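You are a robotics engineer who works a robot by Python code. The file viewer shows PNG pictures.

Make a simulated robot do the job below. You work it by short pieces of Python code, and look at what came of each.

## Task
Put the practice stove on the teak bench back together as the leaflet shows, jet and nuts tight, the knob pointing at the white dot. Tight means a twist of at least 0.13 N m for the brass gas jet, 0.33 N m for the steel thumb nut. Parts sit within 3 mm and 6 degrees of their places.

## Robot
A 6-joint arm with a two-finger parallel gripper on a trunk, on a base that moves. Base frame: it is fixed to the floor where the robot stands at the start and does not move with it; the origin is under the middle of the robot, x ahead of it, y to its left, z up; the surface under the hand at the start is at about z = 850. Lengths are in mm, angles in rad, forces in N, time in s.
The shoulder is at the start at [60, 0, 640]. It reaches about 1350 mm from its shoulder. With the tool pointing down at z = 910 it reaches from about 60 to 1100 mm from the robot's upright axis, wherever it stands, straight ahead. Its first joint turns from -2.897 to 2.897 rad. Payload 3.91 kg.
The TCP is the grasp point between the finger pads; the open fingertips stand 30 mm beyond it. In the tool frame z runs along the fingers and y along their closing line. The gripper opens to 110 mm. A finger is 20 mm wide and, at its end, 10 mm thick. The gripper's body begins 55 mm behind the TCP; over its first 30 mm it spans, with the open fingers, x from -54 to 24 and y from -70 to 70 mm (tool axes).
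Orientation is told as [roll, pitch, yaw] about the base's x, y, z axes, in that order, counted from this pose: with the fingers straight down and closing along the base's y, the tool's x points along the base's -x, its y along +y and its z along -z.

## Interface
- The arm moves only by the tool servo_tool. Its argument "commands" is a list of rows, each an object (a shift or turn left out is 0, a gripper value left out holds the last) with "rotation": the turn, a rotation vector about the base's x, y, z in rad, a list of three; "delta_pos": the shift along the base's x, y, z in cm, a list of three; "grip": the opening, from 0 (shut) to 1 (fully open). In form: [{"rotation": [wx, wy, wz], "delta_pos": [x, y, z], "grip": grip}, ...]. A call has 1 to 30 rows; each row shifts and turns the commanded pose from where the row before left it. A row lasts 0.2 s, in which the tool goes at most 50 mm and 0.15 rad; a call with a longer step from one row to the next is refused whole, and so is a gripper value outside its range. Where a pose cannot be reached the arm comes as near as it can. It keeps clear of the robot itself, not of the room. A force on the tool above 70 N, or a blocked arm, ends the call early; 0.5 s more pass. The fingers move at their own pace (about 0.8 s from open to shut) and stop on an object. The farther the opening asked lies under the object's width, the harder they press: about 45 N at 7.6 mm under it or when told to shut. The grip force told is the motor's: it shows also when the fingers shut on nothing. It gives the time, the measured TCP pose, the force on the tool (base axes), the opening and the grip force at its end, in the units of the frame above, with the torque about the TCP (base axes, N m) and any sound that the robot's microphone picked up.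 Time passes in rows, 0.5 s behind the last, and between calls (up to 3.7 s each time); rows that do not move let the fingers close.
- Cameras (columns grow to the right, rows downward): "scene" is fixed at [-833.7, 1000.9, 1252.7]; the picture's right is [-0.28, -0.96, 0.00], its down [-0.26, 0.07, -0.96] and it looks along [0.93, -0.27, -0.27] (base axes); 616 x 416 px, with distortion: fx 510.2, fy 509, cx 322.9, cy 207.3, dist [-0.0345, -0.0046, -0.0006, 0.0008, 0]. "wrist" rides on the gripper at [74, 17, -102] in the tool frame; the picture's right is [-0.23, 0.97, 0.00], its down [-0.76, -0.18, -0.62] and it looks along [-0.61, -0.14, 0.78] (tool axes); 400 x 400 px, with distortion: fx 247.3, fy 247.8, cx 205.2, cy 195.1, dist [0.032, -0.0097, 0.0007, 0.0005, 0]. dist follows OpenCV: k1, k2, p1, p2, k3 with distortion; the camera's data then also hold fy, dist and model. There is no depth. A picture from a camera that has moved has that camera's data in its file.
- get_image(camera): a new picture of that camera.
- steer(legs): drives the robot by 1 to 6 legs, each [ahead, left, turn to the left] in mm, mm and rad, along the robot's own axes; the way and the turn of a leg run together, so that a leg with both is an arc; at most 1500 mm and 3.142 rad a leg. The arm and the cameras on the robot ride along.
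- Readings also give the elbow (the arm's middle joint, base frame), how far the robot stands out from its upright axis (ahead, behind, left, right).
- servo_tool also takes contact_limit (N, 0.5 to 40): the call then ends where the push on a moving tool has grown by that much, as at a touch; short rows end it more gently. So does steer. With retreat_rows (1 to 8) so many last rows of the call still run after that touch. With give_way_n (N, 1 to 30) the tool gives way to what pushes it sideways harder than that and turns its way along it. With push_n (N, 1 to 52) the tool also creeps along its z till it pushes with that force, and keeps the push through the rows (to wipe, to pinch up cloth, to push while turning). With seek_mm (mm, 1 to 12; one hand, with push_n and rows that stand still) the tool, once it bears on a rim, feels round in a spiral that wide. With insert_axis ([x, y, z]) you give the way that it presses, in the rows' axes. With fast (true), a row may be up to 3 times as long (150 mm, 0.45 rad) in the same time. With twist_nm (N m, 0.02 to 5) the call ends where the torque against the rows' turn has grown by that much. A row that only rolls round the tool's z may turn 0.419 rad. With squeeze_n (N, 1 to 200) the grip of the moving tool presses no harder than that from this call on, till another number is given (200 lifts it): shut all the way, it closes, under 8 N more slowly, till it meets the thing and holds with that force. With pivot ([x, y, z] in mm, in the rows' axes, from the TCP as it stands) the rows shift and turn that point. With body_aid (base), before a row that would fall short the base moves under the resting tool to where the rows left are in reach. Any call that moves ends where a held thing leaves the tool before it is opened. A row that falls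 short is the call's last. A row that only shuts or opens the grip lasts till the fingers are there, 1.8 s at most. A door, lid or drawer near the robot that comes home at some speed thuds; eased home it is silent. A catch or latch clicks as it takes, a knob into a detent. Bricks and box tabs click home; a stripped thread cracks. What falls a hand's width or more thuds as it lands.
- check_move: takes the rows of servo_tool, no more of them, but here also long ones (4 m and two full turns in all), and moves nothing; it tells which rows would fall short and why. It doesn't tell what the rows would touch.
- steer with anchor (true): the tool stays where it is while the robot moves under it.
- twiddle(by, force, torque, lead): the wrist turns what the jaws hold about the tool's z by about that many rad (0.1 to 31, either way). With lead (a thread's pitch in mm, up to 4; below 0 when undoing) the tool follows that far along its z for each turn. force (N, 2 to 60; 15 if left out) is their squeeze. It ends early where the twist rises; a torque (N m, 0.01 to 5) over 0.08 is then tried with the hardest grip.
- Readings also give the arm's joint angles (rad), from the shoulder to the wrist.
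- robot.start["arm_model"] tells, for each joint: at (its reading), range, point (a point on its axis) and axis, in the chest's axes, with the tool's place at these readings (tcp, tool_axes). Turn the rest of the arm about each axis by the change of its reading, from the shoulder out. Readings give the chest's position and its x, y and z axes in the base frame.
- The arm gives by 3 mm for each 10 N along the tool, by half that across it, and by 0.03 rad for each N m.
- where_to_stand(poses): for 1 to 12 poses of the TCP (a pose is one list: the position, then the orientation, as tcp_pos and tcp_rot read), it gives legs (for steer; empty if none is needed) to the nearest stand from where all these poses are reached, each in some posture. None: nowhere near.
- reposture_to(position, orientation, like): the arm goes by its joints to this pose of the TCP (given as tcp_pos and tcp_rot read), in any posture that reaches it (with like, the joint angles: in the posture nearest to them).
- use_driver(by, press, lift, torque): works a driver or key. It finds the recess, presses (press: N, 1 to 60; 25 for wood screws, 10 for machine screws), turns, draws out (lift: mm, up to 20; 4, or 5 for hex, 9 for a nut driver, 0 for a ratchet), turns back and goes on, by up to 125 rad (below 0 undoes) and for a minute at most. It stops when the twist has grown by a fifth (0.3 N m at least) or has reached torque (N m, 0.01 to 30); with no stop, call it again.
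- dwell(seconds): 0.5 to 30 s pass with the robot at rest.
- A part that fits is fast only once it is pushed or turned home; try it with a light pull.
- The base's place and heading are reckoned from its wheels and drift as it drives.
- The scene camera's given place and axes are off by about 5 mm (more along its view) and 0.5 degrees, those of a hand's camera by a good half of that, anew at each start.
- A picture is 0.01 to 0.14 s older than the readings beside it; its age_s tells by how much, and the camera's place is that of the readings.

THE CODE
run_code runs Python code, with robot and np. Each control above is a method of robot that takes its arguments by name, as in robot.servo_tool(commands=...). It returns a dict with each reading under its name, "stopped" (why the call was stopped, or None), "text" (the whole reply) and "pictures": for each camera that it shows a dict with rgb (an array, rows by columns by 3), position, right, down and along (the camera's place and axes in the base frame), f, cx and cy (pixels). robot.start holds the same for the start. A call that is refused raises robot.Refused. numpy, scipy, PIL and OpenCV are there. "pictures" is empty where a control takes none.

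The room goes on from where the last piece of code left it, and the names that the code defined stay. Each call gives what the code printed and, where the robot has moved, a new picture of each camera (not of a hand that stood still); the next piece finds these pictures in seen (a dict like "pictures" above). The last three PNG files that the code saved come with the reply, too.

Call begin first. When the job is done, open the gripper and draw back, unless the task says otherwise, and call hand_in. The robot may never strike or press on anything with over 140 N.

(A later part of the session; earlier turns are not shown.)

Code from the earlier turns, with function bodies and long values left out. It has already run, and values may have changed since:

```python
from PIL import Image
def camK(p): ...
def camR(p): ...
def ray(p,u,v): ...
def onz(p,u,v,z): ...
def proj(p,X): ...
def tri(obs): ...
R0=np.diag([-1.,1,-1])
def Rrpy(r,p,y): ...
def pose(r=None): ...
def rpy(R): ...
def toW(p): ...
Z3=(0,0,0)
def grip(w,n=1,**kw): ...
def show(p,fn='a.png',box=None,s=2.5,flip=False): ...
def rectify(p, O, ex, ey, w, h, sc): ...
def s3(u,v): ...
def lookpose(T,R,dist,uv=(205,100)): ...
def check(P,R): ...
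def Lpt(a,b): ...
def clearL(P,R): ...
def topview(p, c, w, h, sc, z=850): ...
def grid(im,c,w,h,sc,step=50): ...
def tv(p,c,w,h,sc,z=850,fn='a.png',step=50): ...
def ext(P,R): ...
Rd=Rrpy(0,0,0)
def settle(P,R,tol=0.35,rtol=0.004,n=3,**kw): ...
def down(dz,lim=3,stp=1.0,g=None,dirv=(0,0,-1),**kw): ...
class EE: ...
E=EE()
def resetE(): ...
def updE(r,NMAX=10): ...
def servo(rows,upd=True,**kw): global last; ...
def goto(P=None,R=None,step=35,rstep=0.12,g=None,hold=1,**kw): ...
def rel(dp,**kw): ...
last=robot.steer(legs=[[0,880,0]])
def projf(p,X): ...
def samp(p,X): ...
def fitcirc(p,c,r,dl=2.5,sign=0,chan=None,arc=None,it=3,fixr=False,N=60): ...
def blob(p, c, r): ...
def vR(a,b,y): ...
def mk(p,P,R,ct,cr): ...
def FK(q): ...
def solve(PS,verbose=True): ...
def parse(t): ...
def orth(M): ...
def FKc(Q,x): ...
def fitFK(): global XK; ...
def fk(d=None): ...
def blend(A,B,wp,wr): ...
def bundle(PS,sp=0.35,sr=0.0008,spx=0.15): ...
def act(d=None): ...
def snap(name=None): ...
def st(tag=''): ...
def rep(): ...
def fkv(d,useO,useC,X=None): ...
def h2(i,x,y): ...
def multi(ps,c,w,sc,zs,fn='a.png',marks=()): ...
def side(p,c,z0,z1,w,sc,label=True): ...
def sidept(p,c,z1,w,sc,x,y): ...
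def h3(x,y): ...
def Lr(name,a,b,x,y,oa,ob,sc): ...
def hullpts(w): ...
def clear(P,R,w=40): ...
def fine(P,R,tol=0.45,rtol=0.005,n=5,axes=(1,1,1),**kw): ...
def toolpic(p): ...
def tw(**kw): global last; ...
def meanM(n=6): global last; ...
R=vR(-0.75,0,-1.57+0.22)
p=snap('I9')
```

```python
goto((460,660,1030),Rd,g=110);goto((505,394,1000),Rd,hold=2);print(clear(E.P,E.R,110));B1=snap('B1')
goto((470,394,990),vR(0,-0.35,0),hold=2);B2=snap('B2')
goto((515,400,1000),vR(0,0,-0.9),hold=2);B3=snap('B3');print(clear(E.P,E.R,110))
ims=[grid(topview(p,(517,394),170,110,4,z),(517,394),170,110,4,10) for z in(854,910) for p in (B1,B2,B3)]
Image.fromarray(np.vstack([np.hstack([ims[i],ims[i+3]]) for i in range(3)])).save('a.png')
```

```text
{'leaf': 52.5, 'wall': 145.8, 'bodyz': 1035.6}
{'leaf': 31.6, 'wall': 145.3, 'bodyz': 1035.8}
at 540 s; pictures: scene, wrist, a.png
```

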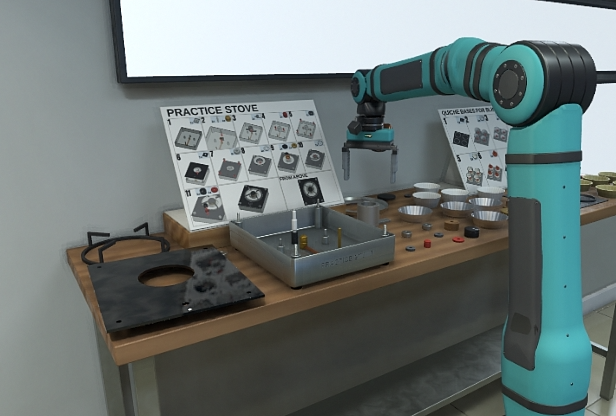

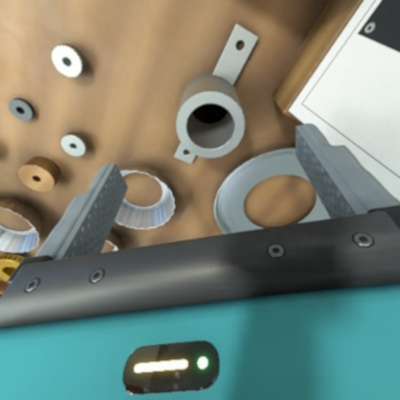

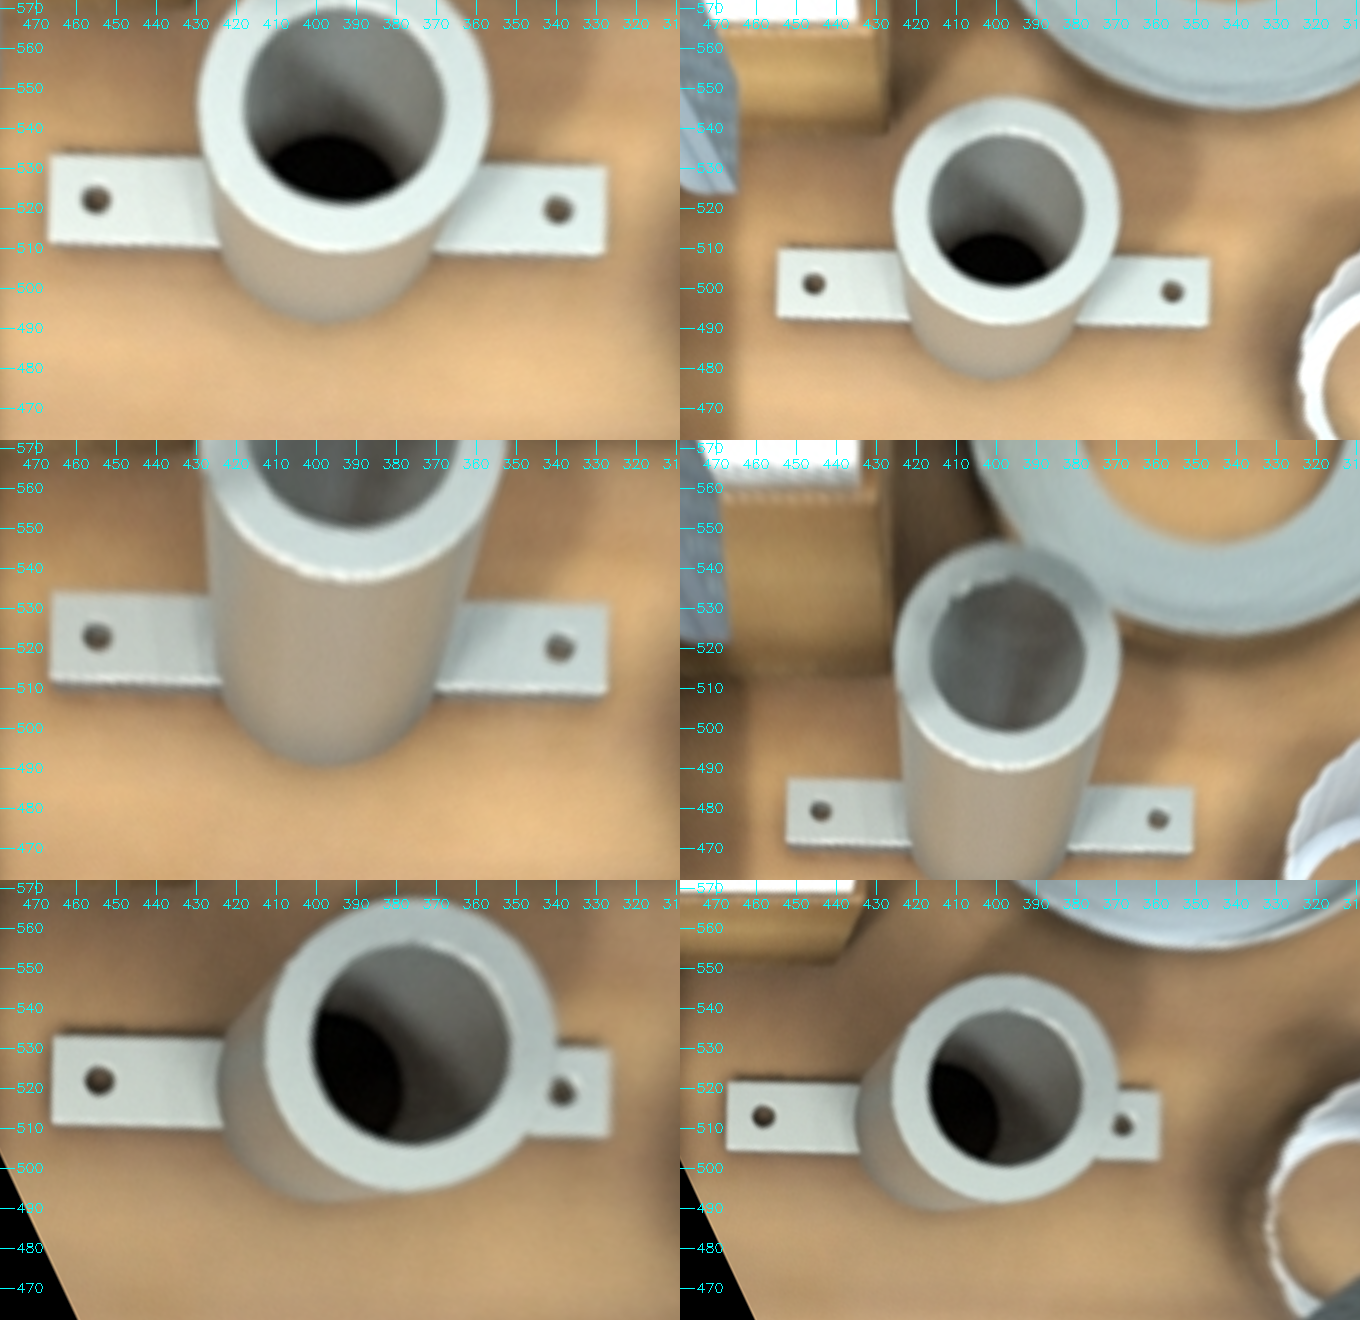

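```python
for p in (B1,B2,B3):
    a=fitcirc(p,(522,454.7,853.5),3.5,dl=2,sign=1);b=fitcirc(p,(519.5,339.2,853.5),3.5,dl=2,sign=1);c=fitcirc(p,(520.5,397,908),19.3,dl=2.5,sign=1)
    print(a['c'],a['r'].round(2),b['c'],b['r'].round(2),np.arctan2(-(a['c']-b['c'])[0],(a['c']-b['c'])[1]).round(4),c['c'],c['r'].round(2))
Rb=Rrpy(0,0,-0.7);BC=np.array([520.5,396.8])
print(clear((*BC,905),Rb,72))
goto((*BC,960),Rb,g=72);print(fine((*BC,960),Rb))
goto((*BC,907),Rb,step=6,contact_limit=3);print(fine((*BC,907),Rb));st()
p=snap('B4');tv(p,BC,170,110,6,z=908,step=10)
```

```text
[522.352 455.135 853.5  ] 3.4 [519.794 339.416 853.5  ] 3.41 -0.0221 [520.33  397.488 908.   ] 19.45
[523.291 454.837 853.5  ] 3.44 [520.456 338.975 853.5  ] 3.38 -0.0245 [520.089 396.989 908.   ] 19.49
[522.001 454.157 853.5  ] 3.55 [518.887 338.28  853.5  ] 3.09 -0.0269 [520.261 397.016 908.   ] 19.5
{'leaf': -2.6, 'wall': 129.9, 'bodyz': 941.0}
[-0.93  0.56 -0.32]
[-0.41 -0.4   1.06]
 E [522.8 397.7 907. ] | act [520.09 396.4  908.06] [ 0.001 -0.006 -0.7  ] F [ 0.7  0.3 -0.2] M [ 0.   -0.02  0.03] w 72.5 gf 0.1 j7 0.492 []
at 550 s; pictures: scene, wrist, a.png
```

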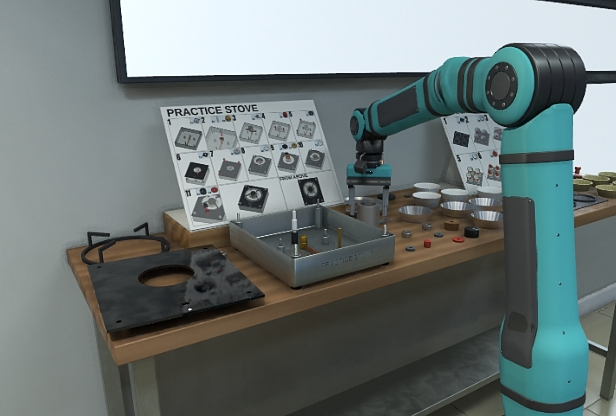

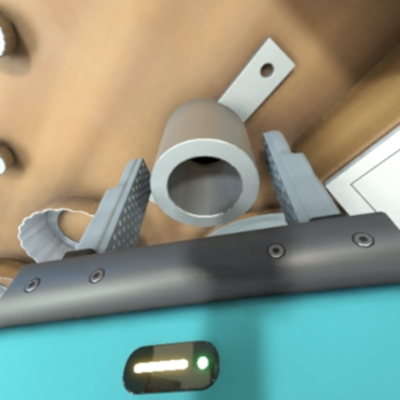

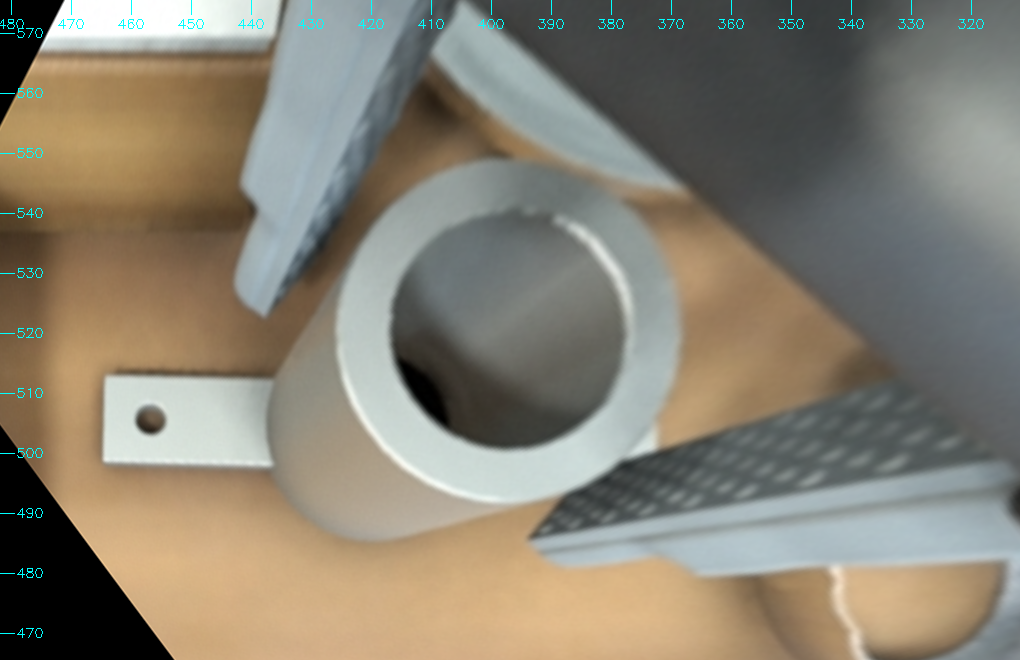

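```python
grip(0,squeeze_n=40);st();zg=act()[0][2];Pg,Rg=act()
rel((0,0,6),step=2);rel((-15,-5,50),step=12);st();print(meanM(3))
p=snap('B5');tp=toolpic(p)
def inhand(X,P,R): return R0@R.T@(np.array(X)-P)
hL=inhand((522.3,454.7,853.5),Pg,Rg);cT=inhand((520.3,397,908),Pg,Rg)
a=fitcirc(tp,hL,3.5,dl=2,sign=1);c=fitcirc(tp,cT,19.5,dl=2,sign=1);c2=fitcirc(tp,cT,28.4,dl=2)
print(hL,a['c'],a['r'],a['inl']);print(cT,c['c'],c['r'],c['inl'],c2['c'],c2['r'],c2['inl'])
v=a['c']-c2['c'];print(np.linalg.norm(v[:2]),np.arctan2(-v[0],v[1]))
tv(tp,(-20,20),130,130,7,z=hL[2],step=10)
```

```text
E [522.8 397.7 907. ] | act [520.64 396.39 907.8 ] [ 0.    -0.005 -0.7  ] F [ 0.7 -0.8  1.9] M [-0.25 -0.02 -0.09] w 57.0 gf 40.9 j7 0.492 ['mean force: [-0.22, 0.25, 0.35]']
 E [507.5 392.7 962.7] | act [506.05 392.19 961.79] [-0.    -0.003 -0.699] F [ 0.6 -0.2 -2.1] M [ 0.01  0.04 -0.01] w 57.0 gf 40.8 j7 0.478 []
(array([-0.1, -0.2, -2.3]), array([-0.008, -0.004,  0.003]))
[-36.54   45.654 -54.146] [-36.085  45.338 -54.146] 3.993232219388767 1.0
[-0.652  0.249  0.205] [-0.356  0.275  0.205] 19.742844328773874 0.9666666666666667 [-0.279  0.221  0.205] 28.69785913179188 0.9333333333333333
57.59865139735209 0.6708406269158036
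at 555 s; pictures: scene, wrist, a.png
```

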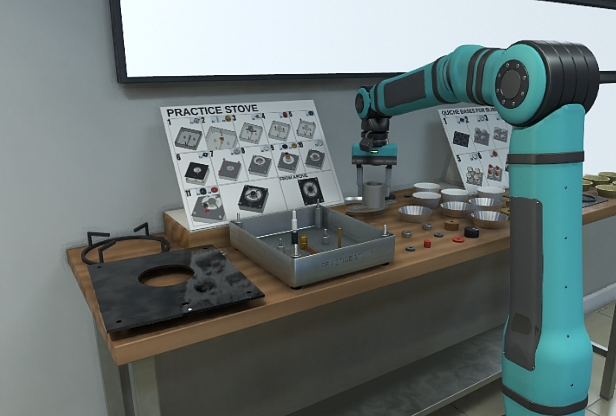

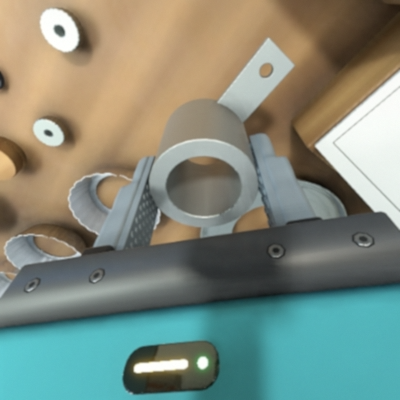

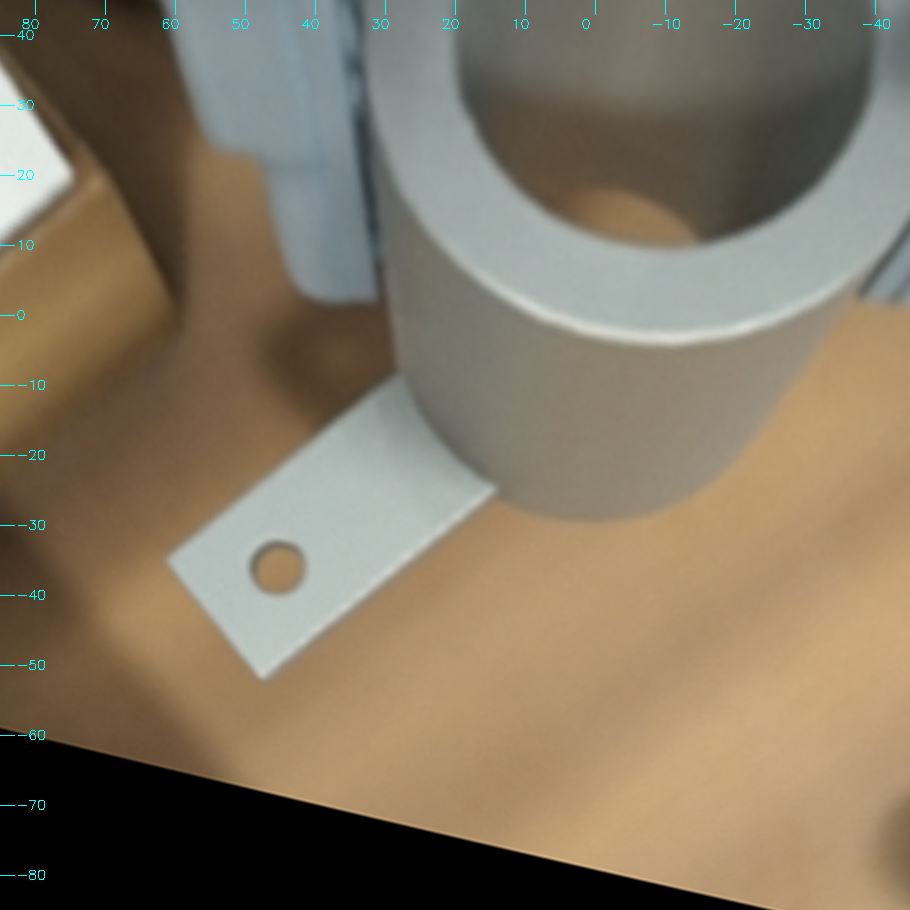

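```python
E.load=2.3
Rb=Rrpy(0,0,-0.671);T=np.array([436.5,645.1])
goto((480,392,1045),None);goto((*T,1045),Rb);goto((*T,1012),Rb);print(fine((*T,1012),Rb))
goto((*T,962),Rb,step=5,contact_limit=3);print(fine((*T,962),Rb,rtol=0.003));st()
p=snap('B6');P,R=p['tcp'];hw=P+R@R0@a['c'];print(hw)
ims=[multi([p],(436.3,702.6),36,12,[z],None,(3,8.5)) for z in(878.6,894,hw[2])]
Image.fromarray(np.hstack(ims)).save('a.png')
```

```text
[-1.12  0.15  0.1 ]
[-0.32  0.2   0.39]
 E [437.6 646.4 961.6] | act [436.18 645.3  962.39] [-0.002  0.004 -0.675] F [-0.2  0.7 -2. ] M [ 0.01  0.01 -0.01] w 57.0 gf 40.3 j7 0.888 []
[436.105 703.326 908.327]
at 568 s; pictures: scene, wrist, a.png
```

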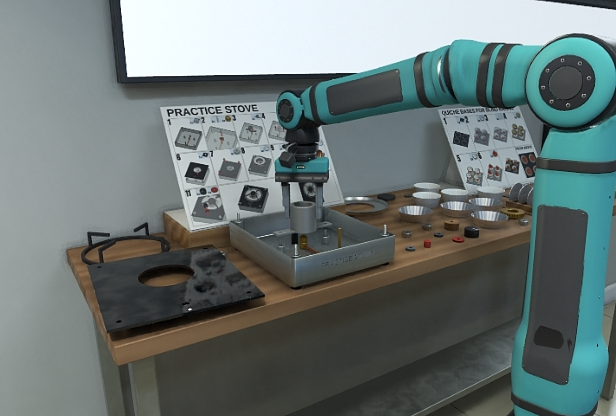

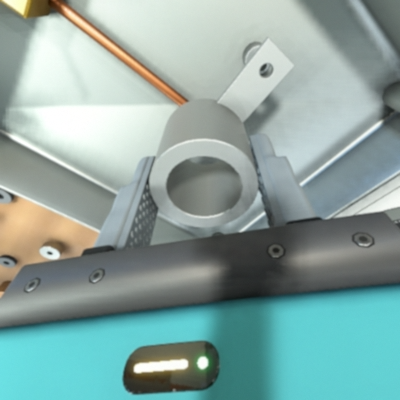

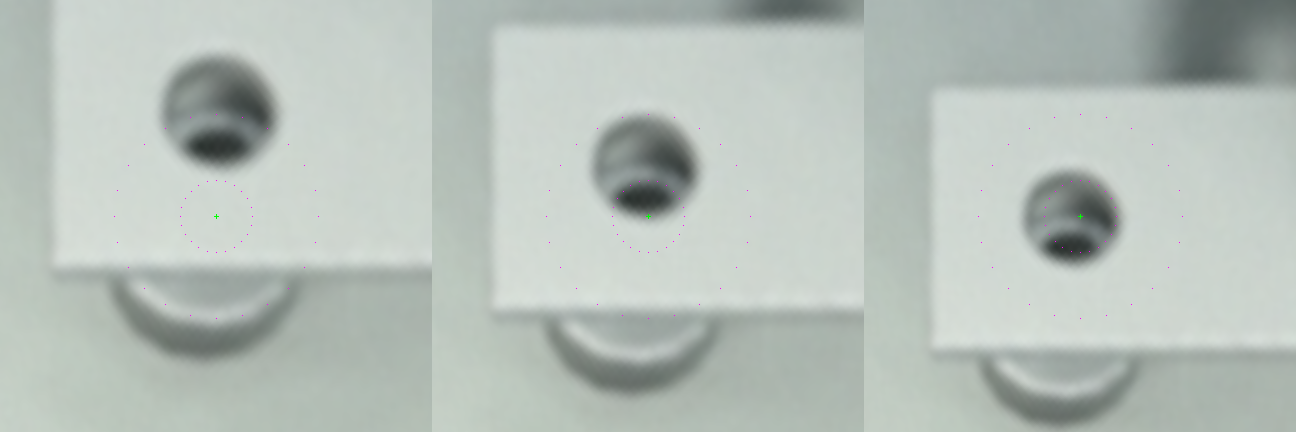

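```python
down(29,lim=4,stp=1.0);st()
p=snap('B7');show(p,box=(130,10,330,230),s=4)
```

```text
E [437.6 646.4 937.5] | act [436.06 644.69 937.47] [-0.002  0.    -0.674] F [ 0.   0.9 -2.5] M [ 0.06 -0.    0.01] w 56.7 gf 40.7 j7 0.888 ["stopped in row 28: the force on the tool changed by as much as was asked; the commanded pose now lies on the row's line, as far along as the tool got"]
at 574 s; pictures: scene, wrist, a.png
```

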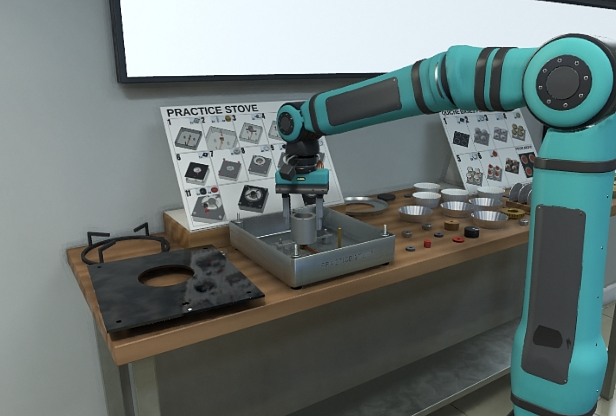

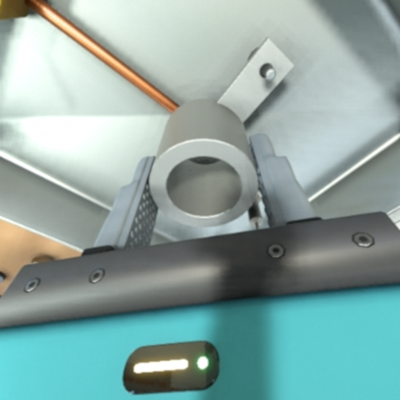

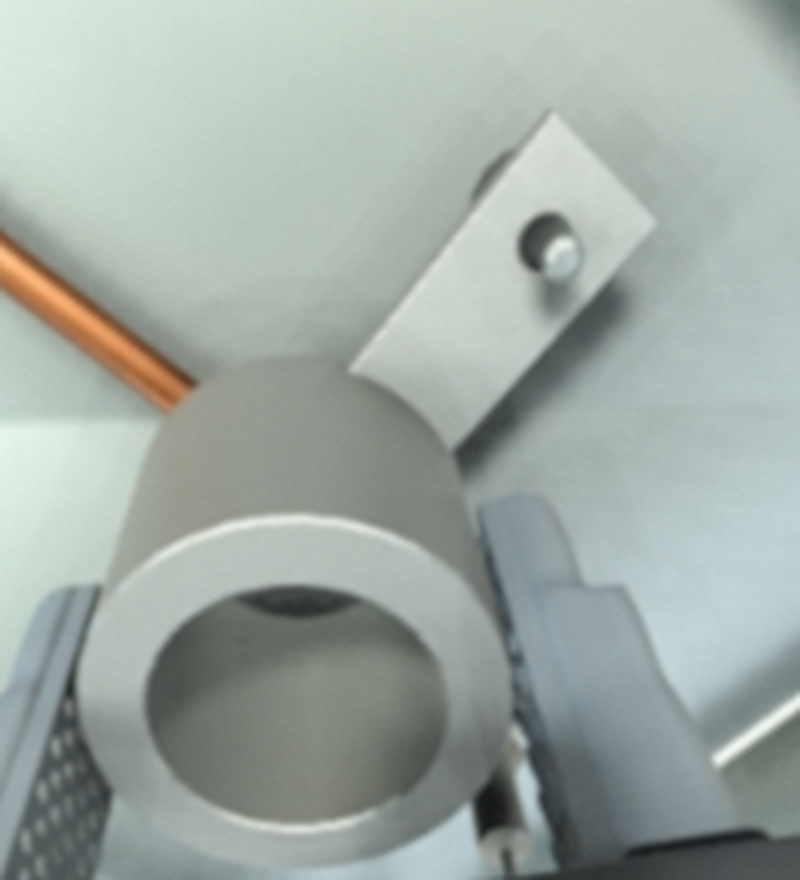

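```python
rel((0,0,-1.2),hold=3);st();E.load=0
grip(70);rel((0,0,50),step=12);goto((425,645,1010),Rd,g=110,hold=2);st()
p=snap('B8');goto((390,645,1000),vR(0,-0.4,0),hold=2);q=snap('B9')
ims=[grid(topview(x,(436.4,645.2),170,90,7,z),(436.4,645.2),170,90,7,10) for x,z in((p,883.3),(q,883.3))]
Image.fromarray(np.vstack(ims)).save('a.png')
```

```text
E [437.6 646.4 936.3] | act [436.67 644.91 937.46] [-0.004  0.002 -0.676] F [-1.7 -2.2  1.4] M [-0.21  0.05 -0.14] w 56.7 gf 40.7 j7 0.89 ['mean force: [-0.82, -0.44, 0.33]']
 E [ 424.9  645.  1010. ] | act [ 423.56  644.13 1009.84] [ 0.001  0.001 -0.001] F [-0.4 -0.6 -0.1] M [0.01 0.02 0.04] w 109.9 gf 0.1 j7 0.218 ['mean force: [0.3, -0.13, 0.76]']
at 580 s; pictures: scene, wrist, a.png
```

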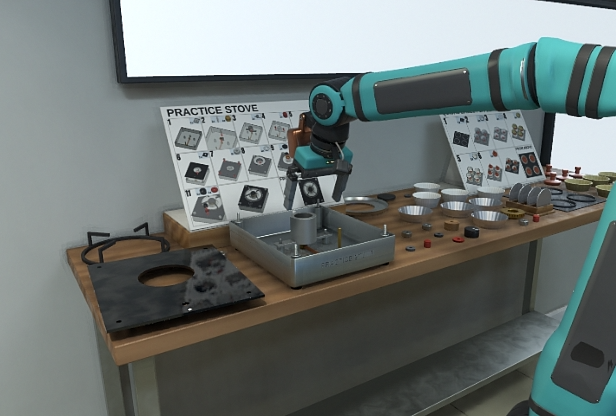

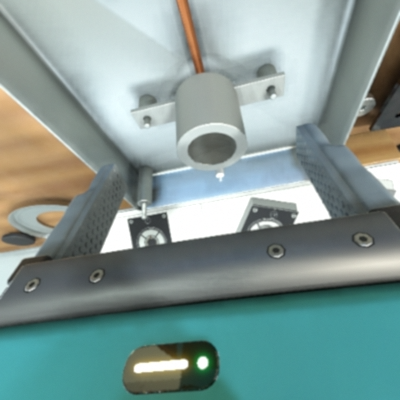

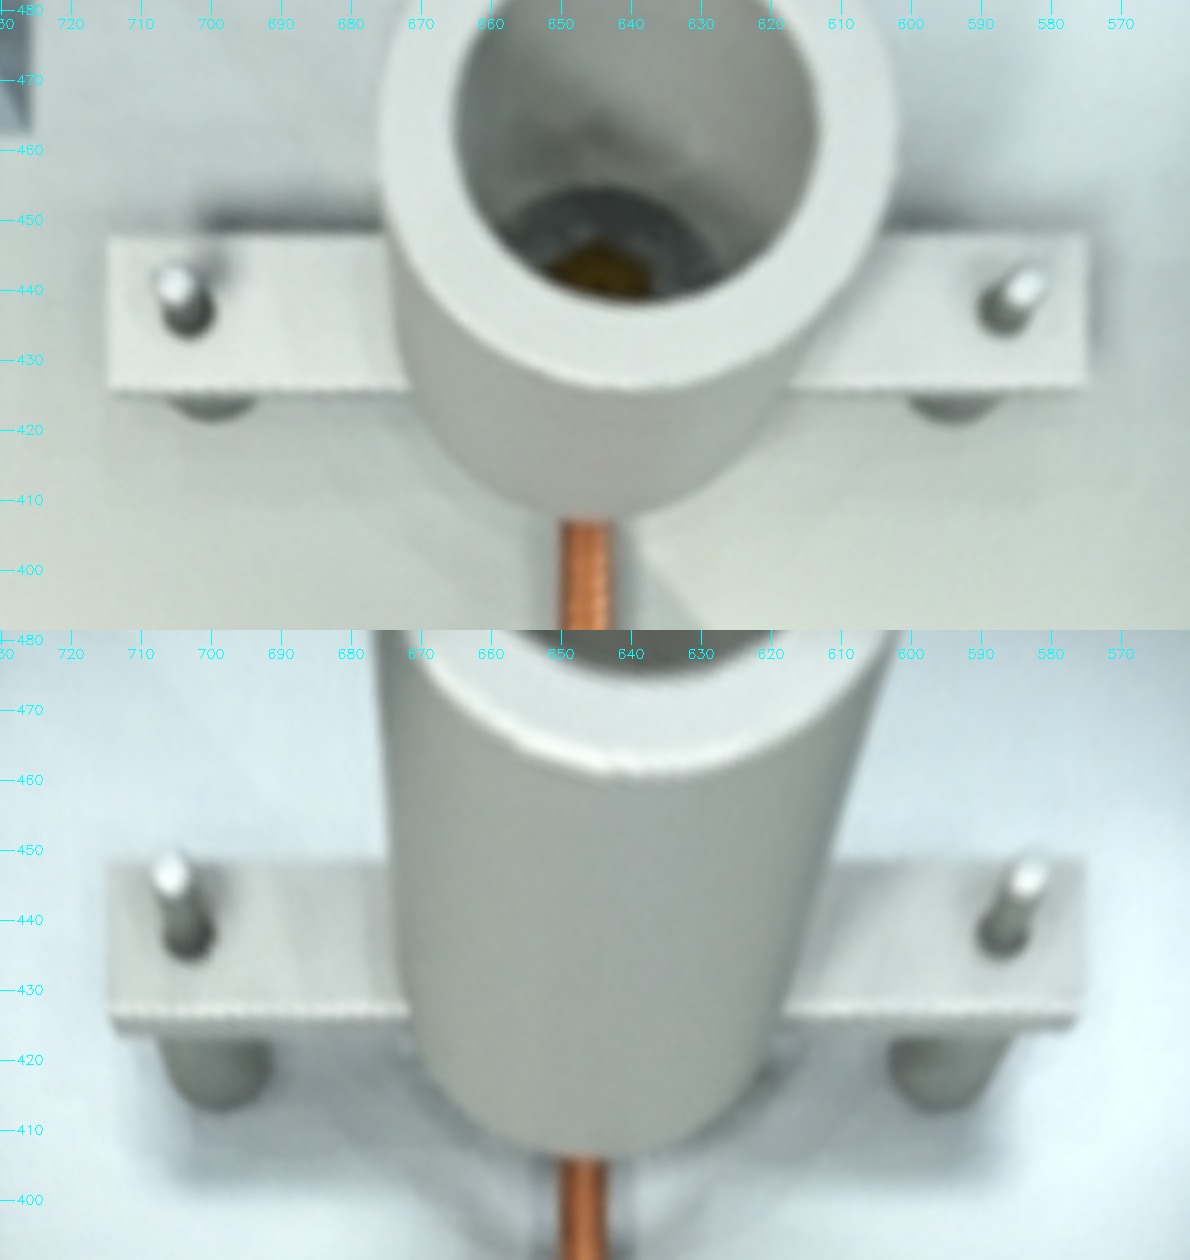

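```python
def farfit(p,c,r,half=95,dl=3,chan=None,sign=0,fixr=False):
    v=np.array(c[:2])-p['position'][:2];a=np.degrees(np.arctan2(v[1],v[0]))
    return fitcirc(p,c,r,dl=dl,chan=chan,sign=sign,arc=[(a-half,a+half)],fixr=fixr,N=72)
redc=lambda I:(I[...,0]-I[...,1])/(I.sum(-1)+30)*300
def approach(c,R,g,zhi=1010,zlo=915):
    if E.P[2]<zhi-1: goto((E.P[0],E.P[1],zhi),None)
    goto((c[0],c[1],max(zhi,E.P[2])),R,g=g,rstep=0.14);goto((c[0],c[1],zlo),R,hold=2)
approach((313,389),Rd,32,zlo=905)
p=snap('RC1');f=farfit(p,(312.5,389.5,866),7.6,chan=redc,sign=-1);print(f['c'],f['r'],f['inl'])
multi([p],f['c'],30,14,[866],'a.png',(f['r'],))
```

```text
[309.796 389.353 866.   ] 8.063122715804237 1.0
at 585 s; pictures: scene, wrist, a.png
```

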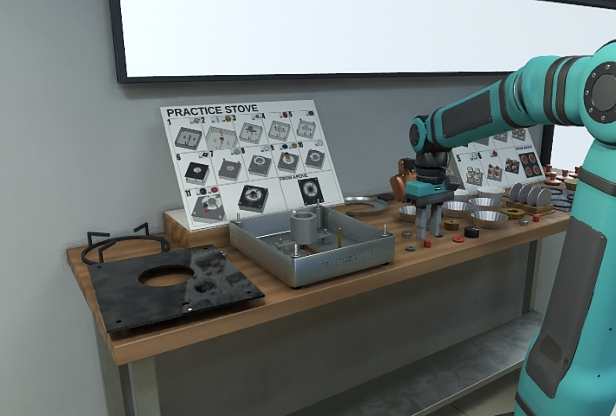

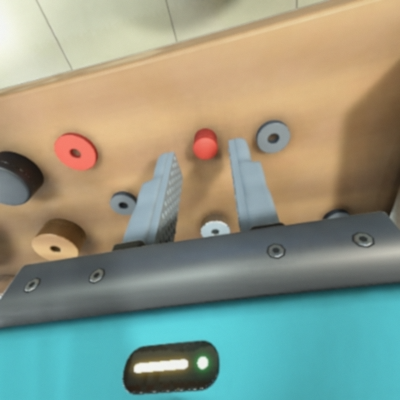

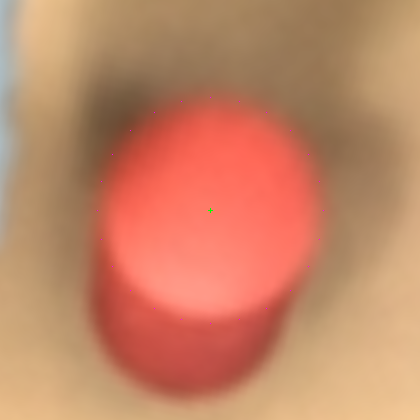

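```python
def nearfit(p,c,r,half=80,dl=3,chan=None,sign=0,fixr=False):
    v=np.array(c[:2])-p['position'][:2];a=np.degrees(np.arctan2(v[1],v[0]))+180
    return fitcirc(p,c,r,dl=dl,chan=chan,sign=sign,arc=[(a-half,a+half)],fixr=fixr,N=72)
g=nearfit(p,(310,389.4,850),f['r'],chan=redc,sign=-1,fixr=True);print(g['c'],g['inl'])
c=(f['c']+g['c'])/2
goto((c[0],c[1],890),Rd);goto((c[0],c[1],884),Rd,contact_limit=3);print(fine((c[0],c[1],884),Rd))
grip(0,squeeze_n=35);st();zg=act()[0][2]
rel((0,0,30),step=10);p=snap('RC2');tp=toolpic(p)
f=farfit(tp,(0,0,866-zg),7.8,half=60,chan=redc,sign=-1,fixr=True);g=nearfit(tp,(0,0,850-zg),7.8,half=55,chan=redc,sign=-1,fixr=True);print(f['c'],f['inl'],g['c'],g['inl'])
multi([tp],(0,0),30,14,[866-zg,850-zg],'a.png',(7.8,))
```

```text
[311.442 388.908 850.   ] 0.90625
[-0.38 -0.24 -0.15]
 E [310.4 390.1 882.4] | act [309.98 389.16 883.28] [ 0.     0.002 -0.005] F [ 0.8 -0.5  0.3] M [ 0.01 -0.   -0.02] w 14.9 gf 31.4 j7 -0.323 ['mean force: [-0.22, 0.17, 0.06]']
[ -0.824   0.454 -17.276] 0.8333333333333334 [  1.238  -0.118 -33.276] 0.8636363636363636
at 592 s; pictures: scene, wrist, a.png
```

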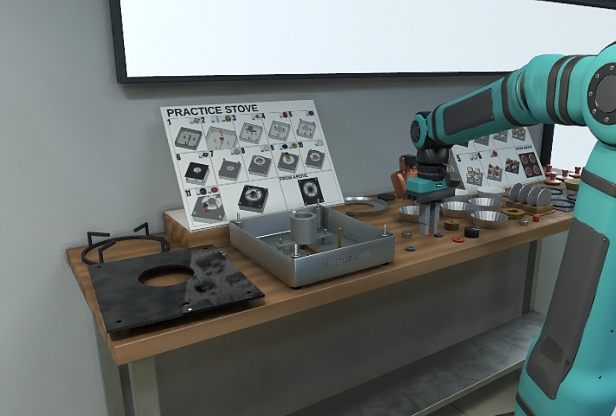

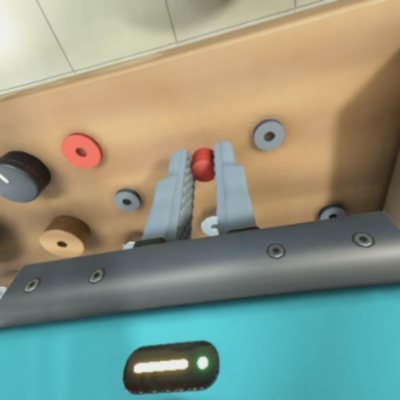

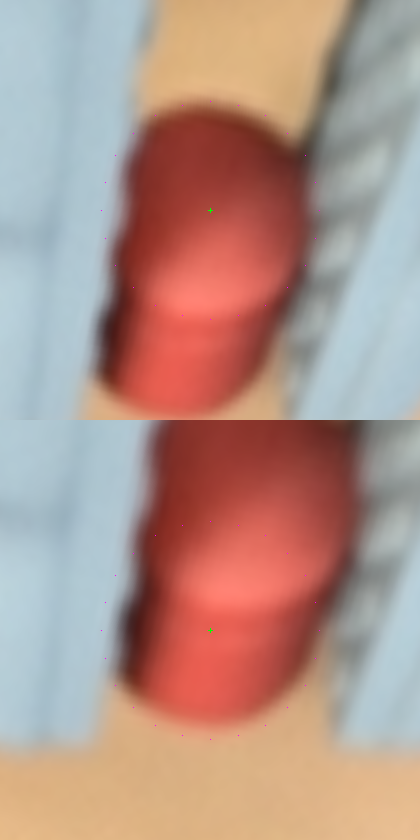

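```python
Rc=Rrpy(0,0,-2.09);SL=np.array([436.3,703.0])
goto((310,389,1030),Rd);goto((400,600,1030),Rrpy(0,0,-1.0),rstep=0.14);approach(SL,Rc,None,zhi=1030,zlo=960)
goto((*SL,945),Rc,contact_limit=3);print(fine((*SL,945),Rc));st()
p=snap('RC3');Image.fromarray(np.hstack([multi([p],SL,30,14,[z],None,(3,4)) for z in(883.2,894)])).save('a.png')
```

```text
[ 0.17  0.08 -0.32]
 E [436.8 704.9 943.8] | act [436.47 703.08 944.68] [-0.002 -0.    -2.089] F [0.5 0.2 0.8] M [-0.02  0.01  0.  ] w 14.9 gf 30.7 j7 2.402 []
at 603 s; pictures: scene, wrist, a.png
```

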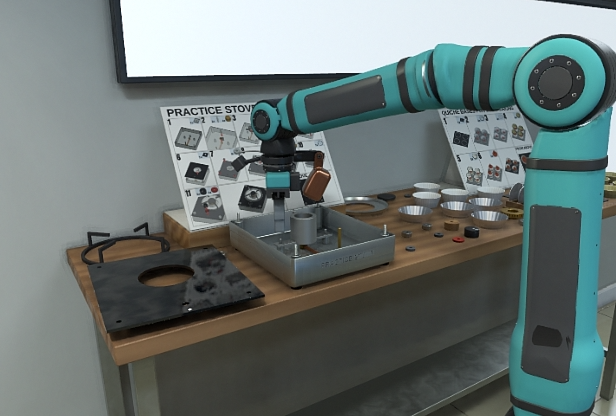

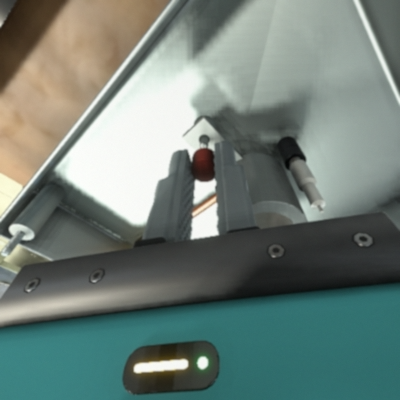

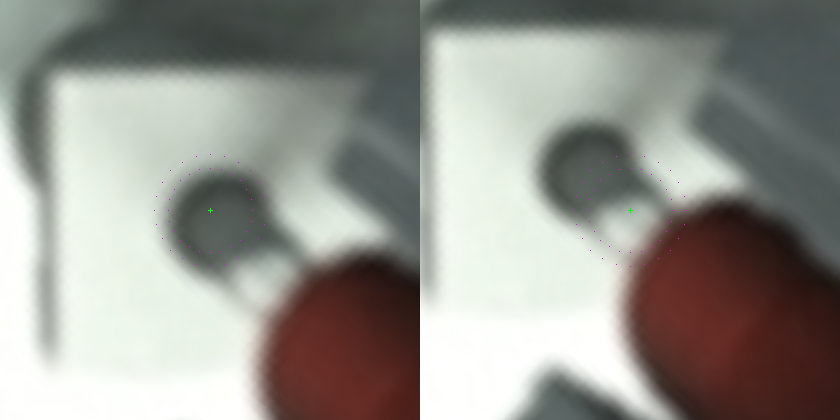

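```python
goto((E.P[0]-0.5,E.P[1]-0.2,932),None);print(fine((435.9,702.8,931),Rc))
down(16,lim=3,stp=0.6);st()
```

```text
[ 0.08 -0.03  0.22]
 E [436.  703.8 927.5] | act [436.17 702.96 927.54] [-0.005 -0.    -2.098] F [-1.1  1.6 -0.8] M [ 0.05 -0.01 -0.01] w 14.9 gf 31.4 j7 2.409 ["stopped in row 11: the force on the tool changed by as much as was asked; the commanded pose now lies on the row's line, as far along as the tool got"]
at 609 s; pictures: scene, wrist
```

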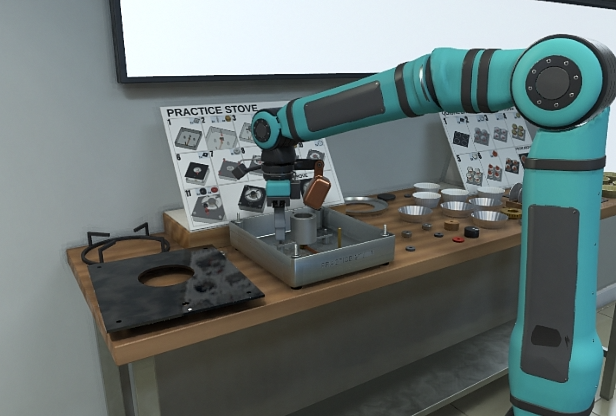

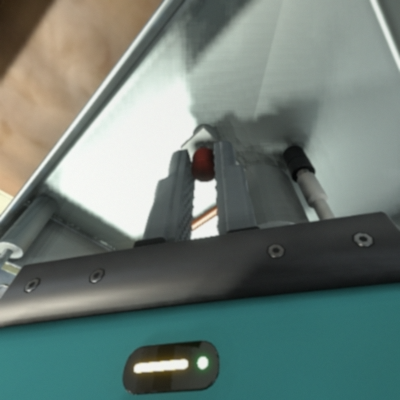

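```python
servo([(Z3,Z3,None)]*5,push_n=10,seek_mm=2);st()
p=snap('RC4');show(p,box=(150,100,260,210),s=7)
```

```text
E [437.6 703.7 917.6] | act [436.36 703.28 917.91] [-0.004  0.001 -2.096] F [-1.9  1.9 -0.2] M [-0.01  0.03 -0.01] w 14.9 gf 31.3 j7 2.409 ['mean force: [0.46, 3.45, 3.37]', 'the tool went since the first touch: [0.2, 0.8, 0.2]', 'heard: snap', 'stopped in row 5: it sank and bears again, or is held from two sides; the commanded pose is now the measured one']
at 612 s; pictures: scene, wrist, a.png
```

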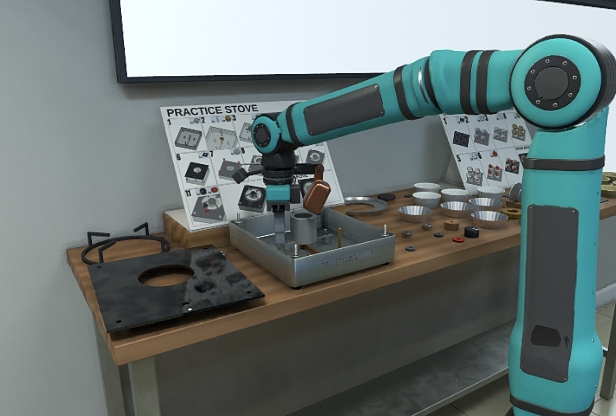

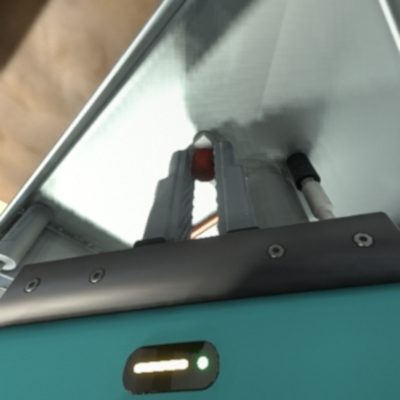

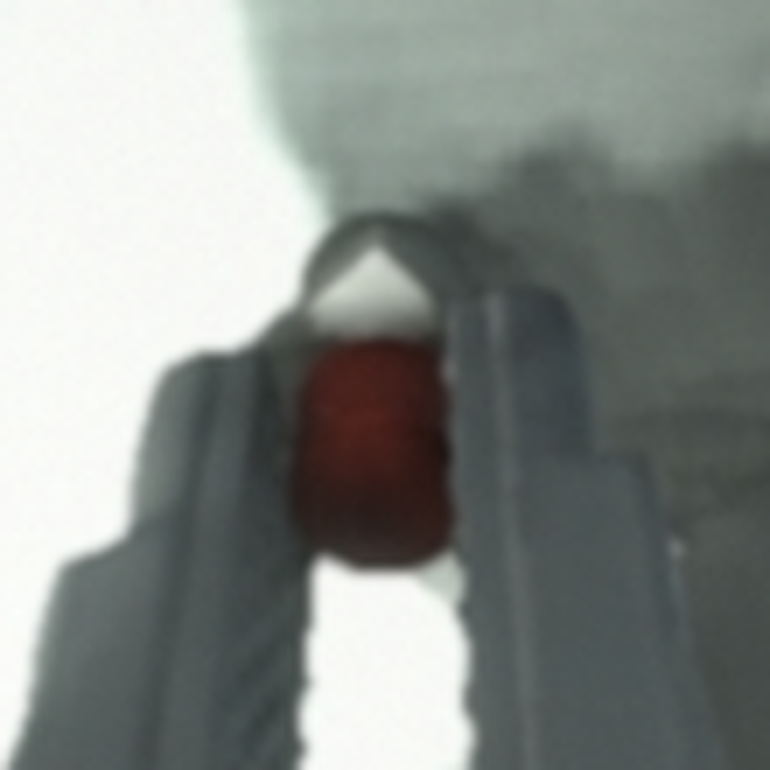

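```python
def presspull(F=12,pull=2.5):
    servo([(Z3,Z3,None)]*8,push_n=F);st('press');z0=act()[0][2]
    servo([((0,0,F*0.3-0.5),Z3,None),(Z3,Z3,None),(Z3,Z3,None)],upd=False)
    for k in range(8):
        servo([((0,0,0.7),Z3,None),(Z3,Z3,None),(Z3,Z3,None)],upd=False)
        if last['mean force'][2]<-pull-E.load or act()[0][2]>z0+2: break
    st('pull');ok=last['mean force'][2]<-pull-E.load
    servo([((0,0,-1.0),Z3,None),(Z3,Z3,None)],upd=False);resetE();return ok
print(presspull())
grip(24);rel((0,0,50),step=12);rel((0,0,60))
goto((380,400,1040),Rrpy(0,0,-0.8),rstep=0.14);goto((300,30,1040),Rd,g=110,hold=2);st()
p=snap('RC5');tv(p,(330,40),200,160,6,z=866,step=10)
```

```text
press E [437.6 703.7 917.6] | act [436.95 703.47 917.88] [-0.004  0.001 -2.096] F [-3.9  1.5 10.7] M [0.01 0.08 0.01] w 14.9 gf 31.1 j7 2.409 ['mean force: [-3.22, 0.67, 11.16]']
pull E [437.6 703.7 924.2] | act [436.2  703.47 918.5 ] [-0.     0.002 -2.097] F [ 2.  -0.6 -4.7] M [-0.05 -0.06 -0.01] w 14.9 gf 30.9 j7 2.412 ['mean force: [2.19, -0.26, -4.34]']
True
 E [ 299.9   30.  1040.2] | act [ 299.04   30.58 1041.27] [ 0.006 -0.001 -0.001] F [-0.6  0.4 -0.6] M [-0.   -0.04 -0.01] w 109.6 gf 0.1 j7 -0.895 ['mean force: [-0.09, -0.86, 0.1]']
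at 628 s; pictures: scene, wrist, a.png
```

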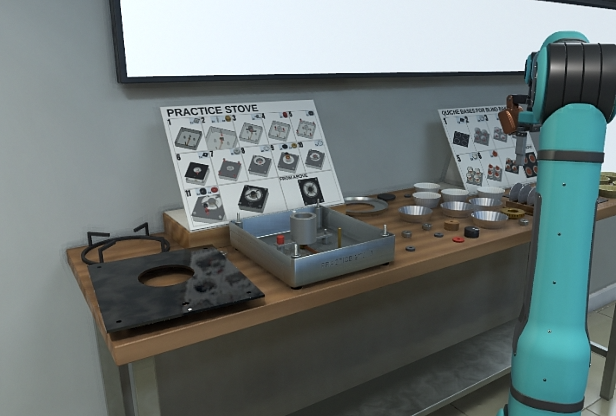

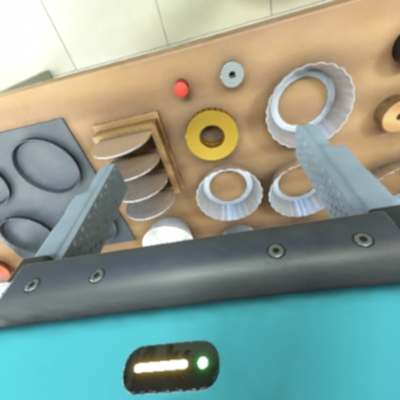

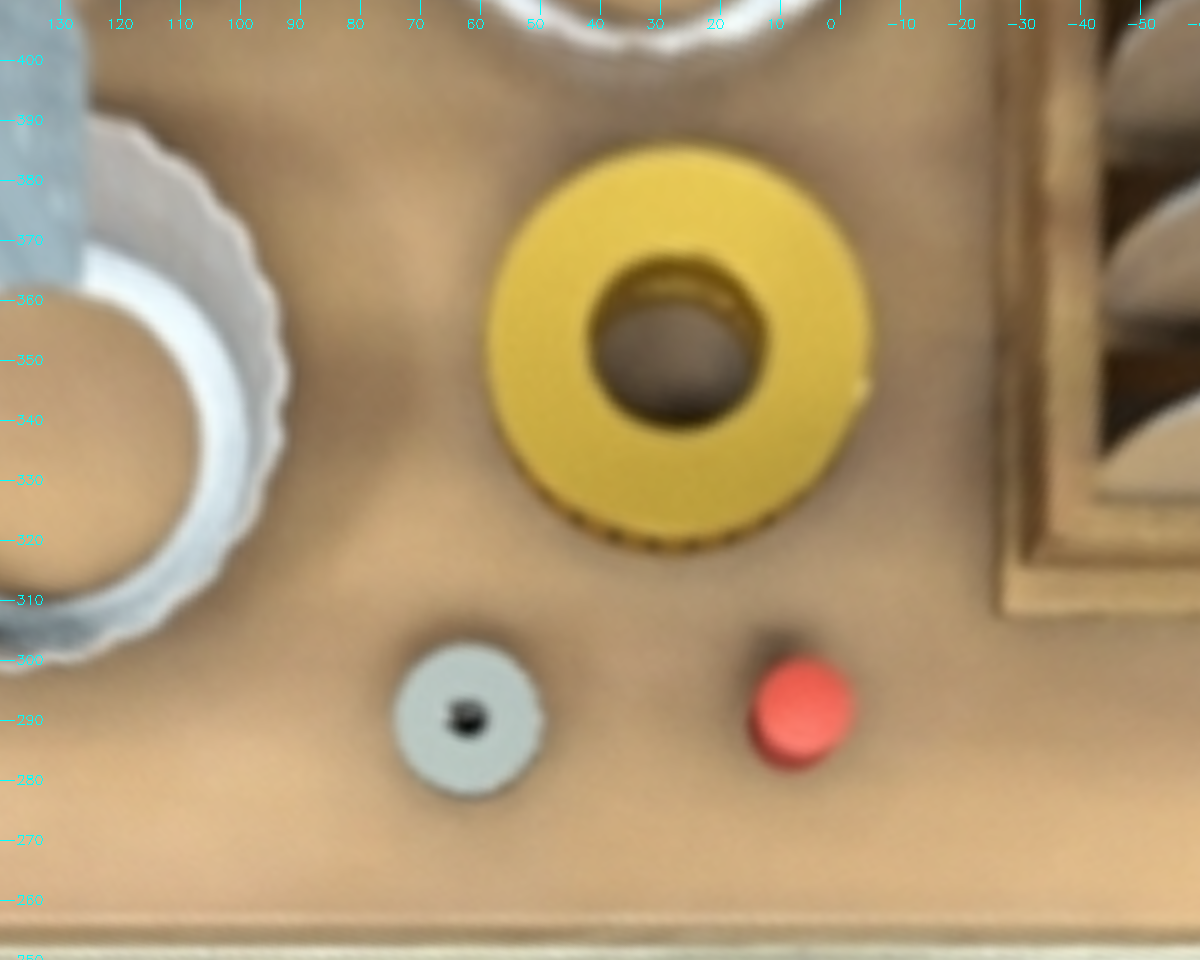

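```python
R=Rrpy(0,0,0.25)
approach((292.3,6),R,27,zlo=905)
p=snap('RC6');f=farfit(p,(292.3,6,866),7.8,chan=redc,sign=-1);g=nearfit(p,(*f['c'][:2],850),f['r'],chan=redc,sign=-1,fixr=True);print(f['c'],f['r'],f['inl'],g['c'],g['inl'])
c=(f['c']+g['c'])/2
assert np.linalg.norm(c[:2]-[292.3,6])<3
goto((c[0],c[1],884),R,step=5,contact_limit=3);print(fine((c[0],c[1],883.5),R));assert not last['stopped']
grip(0,squeeze_n=35);st();zg=act()[0][2]
rel((0,0,30),step=10);p=snap('RC7');tp=toolpic(p)
f=farfit(tp,(0,0,866-zg),7.8,half=60,chan=redc,sign=-1,fixr=True);g=nearfit(tp,(0,0,850-zg),7.8,half=55,chan=redc,sign=-1,fixr=True);print(f['c'],f['inl'],g['c'],g['inl']);off=(f['c']+g['c'])/2;print(off)
```

```text
[291.581   5.824 866.   ] 7.8660324273268385 1.0 [292.82    5.684 850.   ] 1.0
[ 0.68  0.24 -0.27]
 E [292.5   6.6 883.4] | act [293.4    5.84 883.79] [0.001 0.005 0.246] F [ 1.1 -0.1  0.1] M [0.   0.03 0.03] w 14.7 gf 33.3 j7 -1.169 ['mean force: [0.03, 0.05, -0.19]']
[ -0.398  -0.193 -17.786] 0.6666666666666666 [  0.708  -0.189 -33.786] 0.9090909090909091
[  0.155  -0.191 -25.786]
at 638 s; pictures: scene, wrist
```

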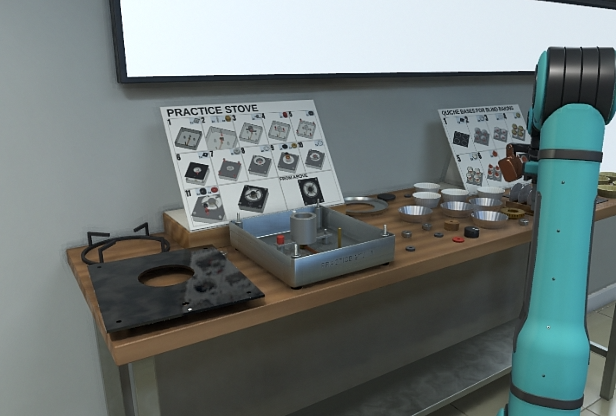

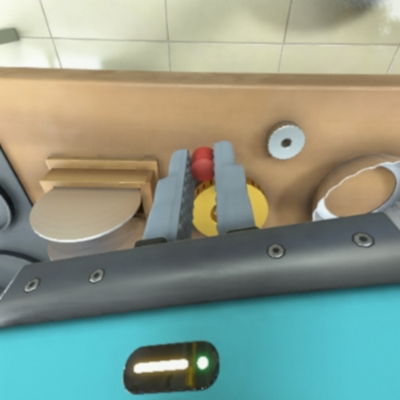

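```python
Rc=Rrpy(0,0,2.09);SR=np.array([436.8,587.7])
goto((293,6,1030),None);goto((380,400,1030),Rrpy(0,0,0.9),rstep=0.14);approach(SR,Rc,None,zhi=1030,zlo=960)
goto((*SR,945),Rc,contact_limit=3);print(fine((*SR,945),Rc));st()
p=snap('RC8');Image.fromarray(np.hstack([multi([p],SR,30,14,[z],None,(3,4)) for z in(883.7,894.5)])).save('a.png')
goto((E.P[0],E.P[1],932),None);print(fine((*SR,931.5),Rc))
down(16,lim=3,stp=0.6);st()
```

```text
[1.05 0.08 0.05]
 E [439.3 588.7 944.5] | act [437.85 587.78 945.05] [0.    0.004 2.095] F [ 0.1 -0.4  0.3] M [-0.03  0.02  0.  ] w 14.7 gf 33.3 j7 -1.983 []
[ 0.27 -0.63  0.19]
 E [438.2 588.1 921.6] | act [436.64 587.78 922.08] [-0.003 -0.002  2.086] F [-0.5  1.  -0.1] M [ 0.03  0.01 -0.04] w 14.7 gf 33.3 j7 -1.979 ["stopped in row 19: the force on the tool changed by as much as was asked; the commanded pose now lies on the row's line, as far along as the tool got"]
at 659 s; pictures: scene, wrist, a.png
```

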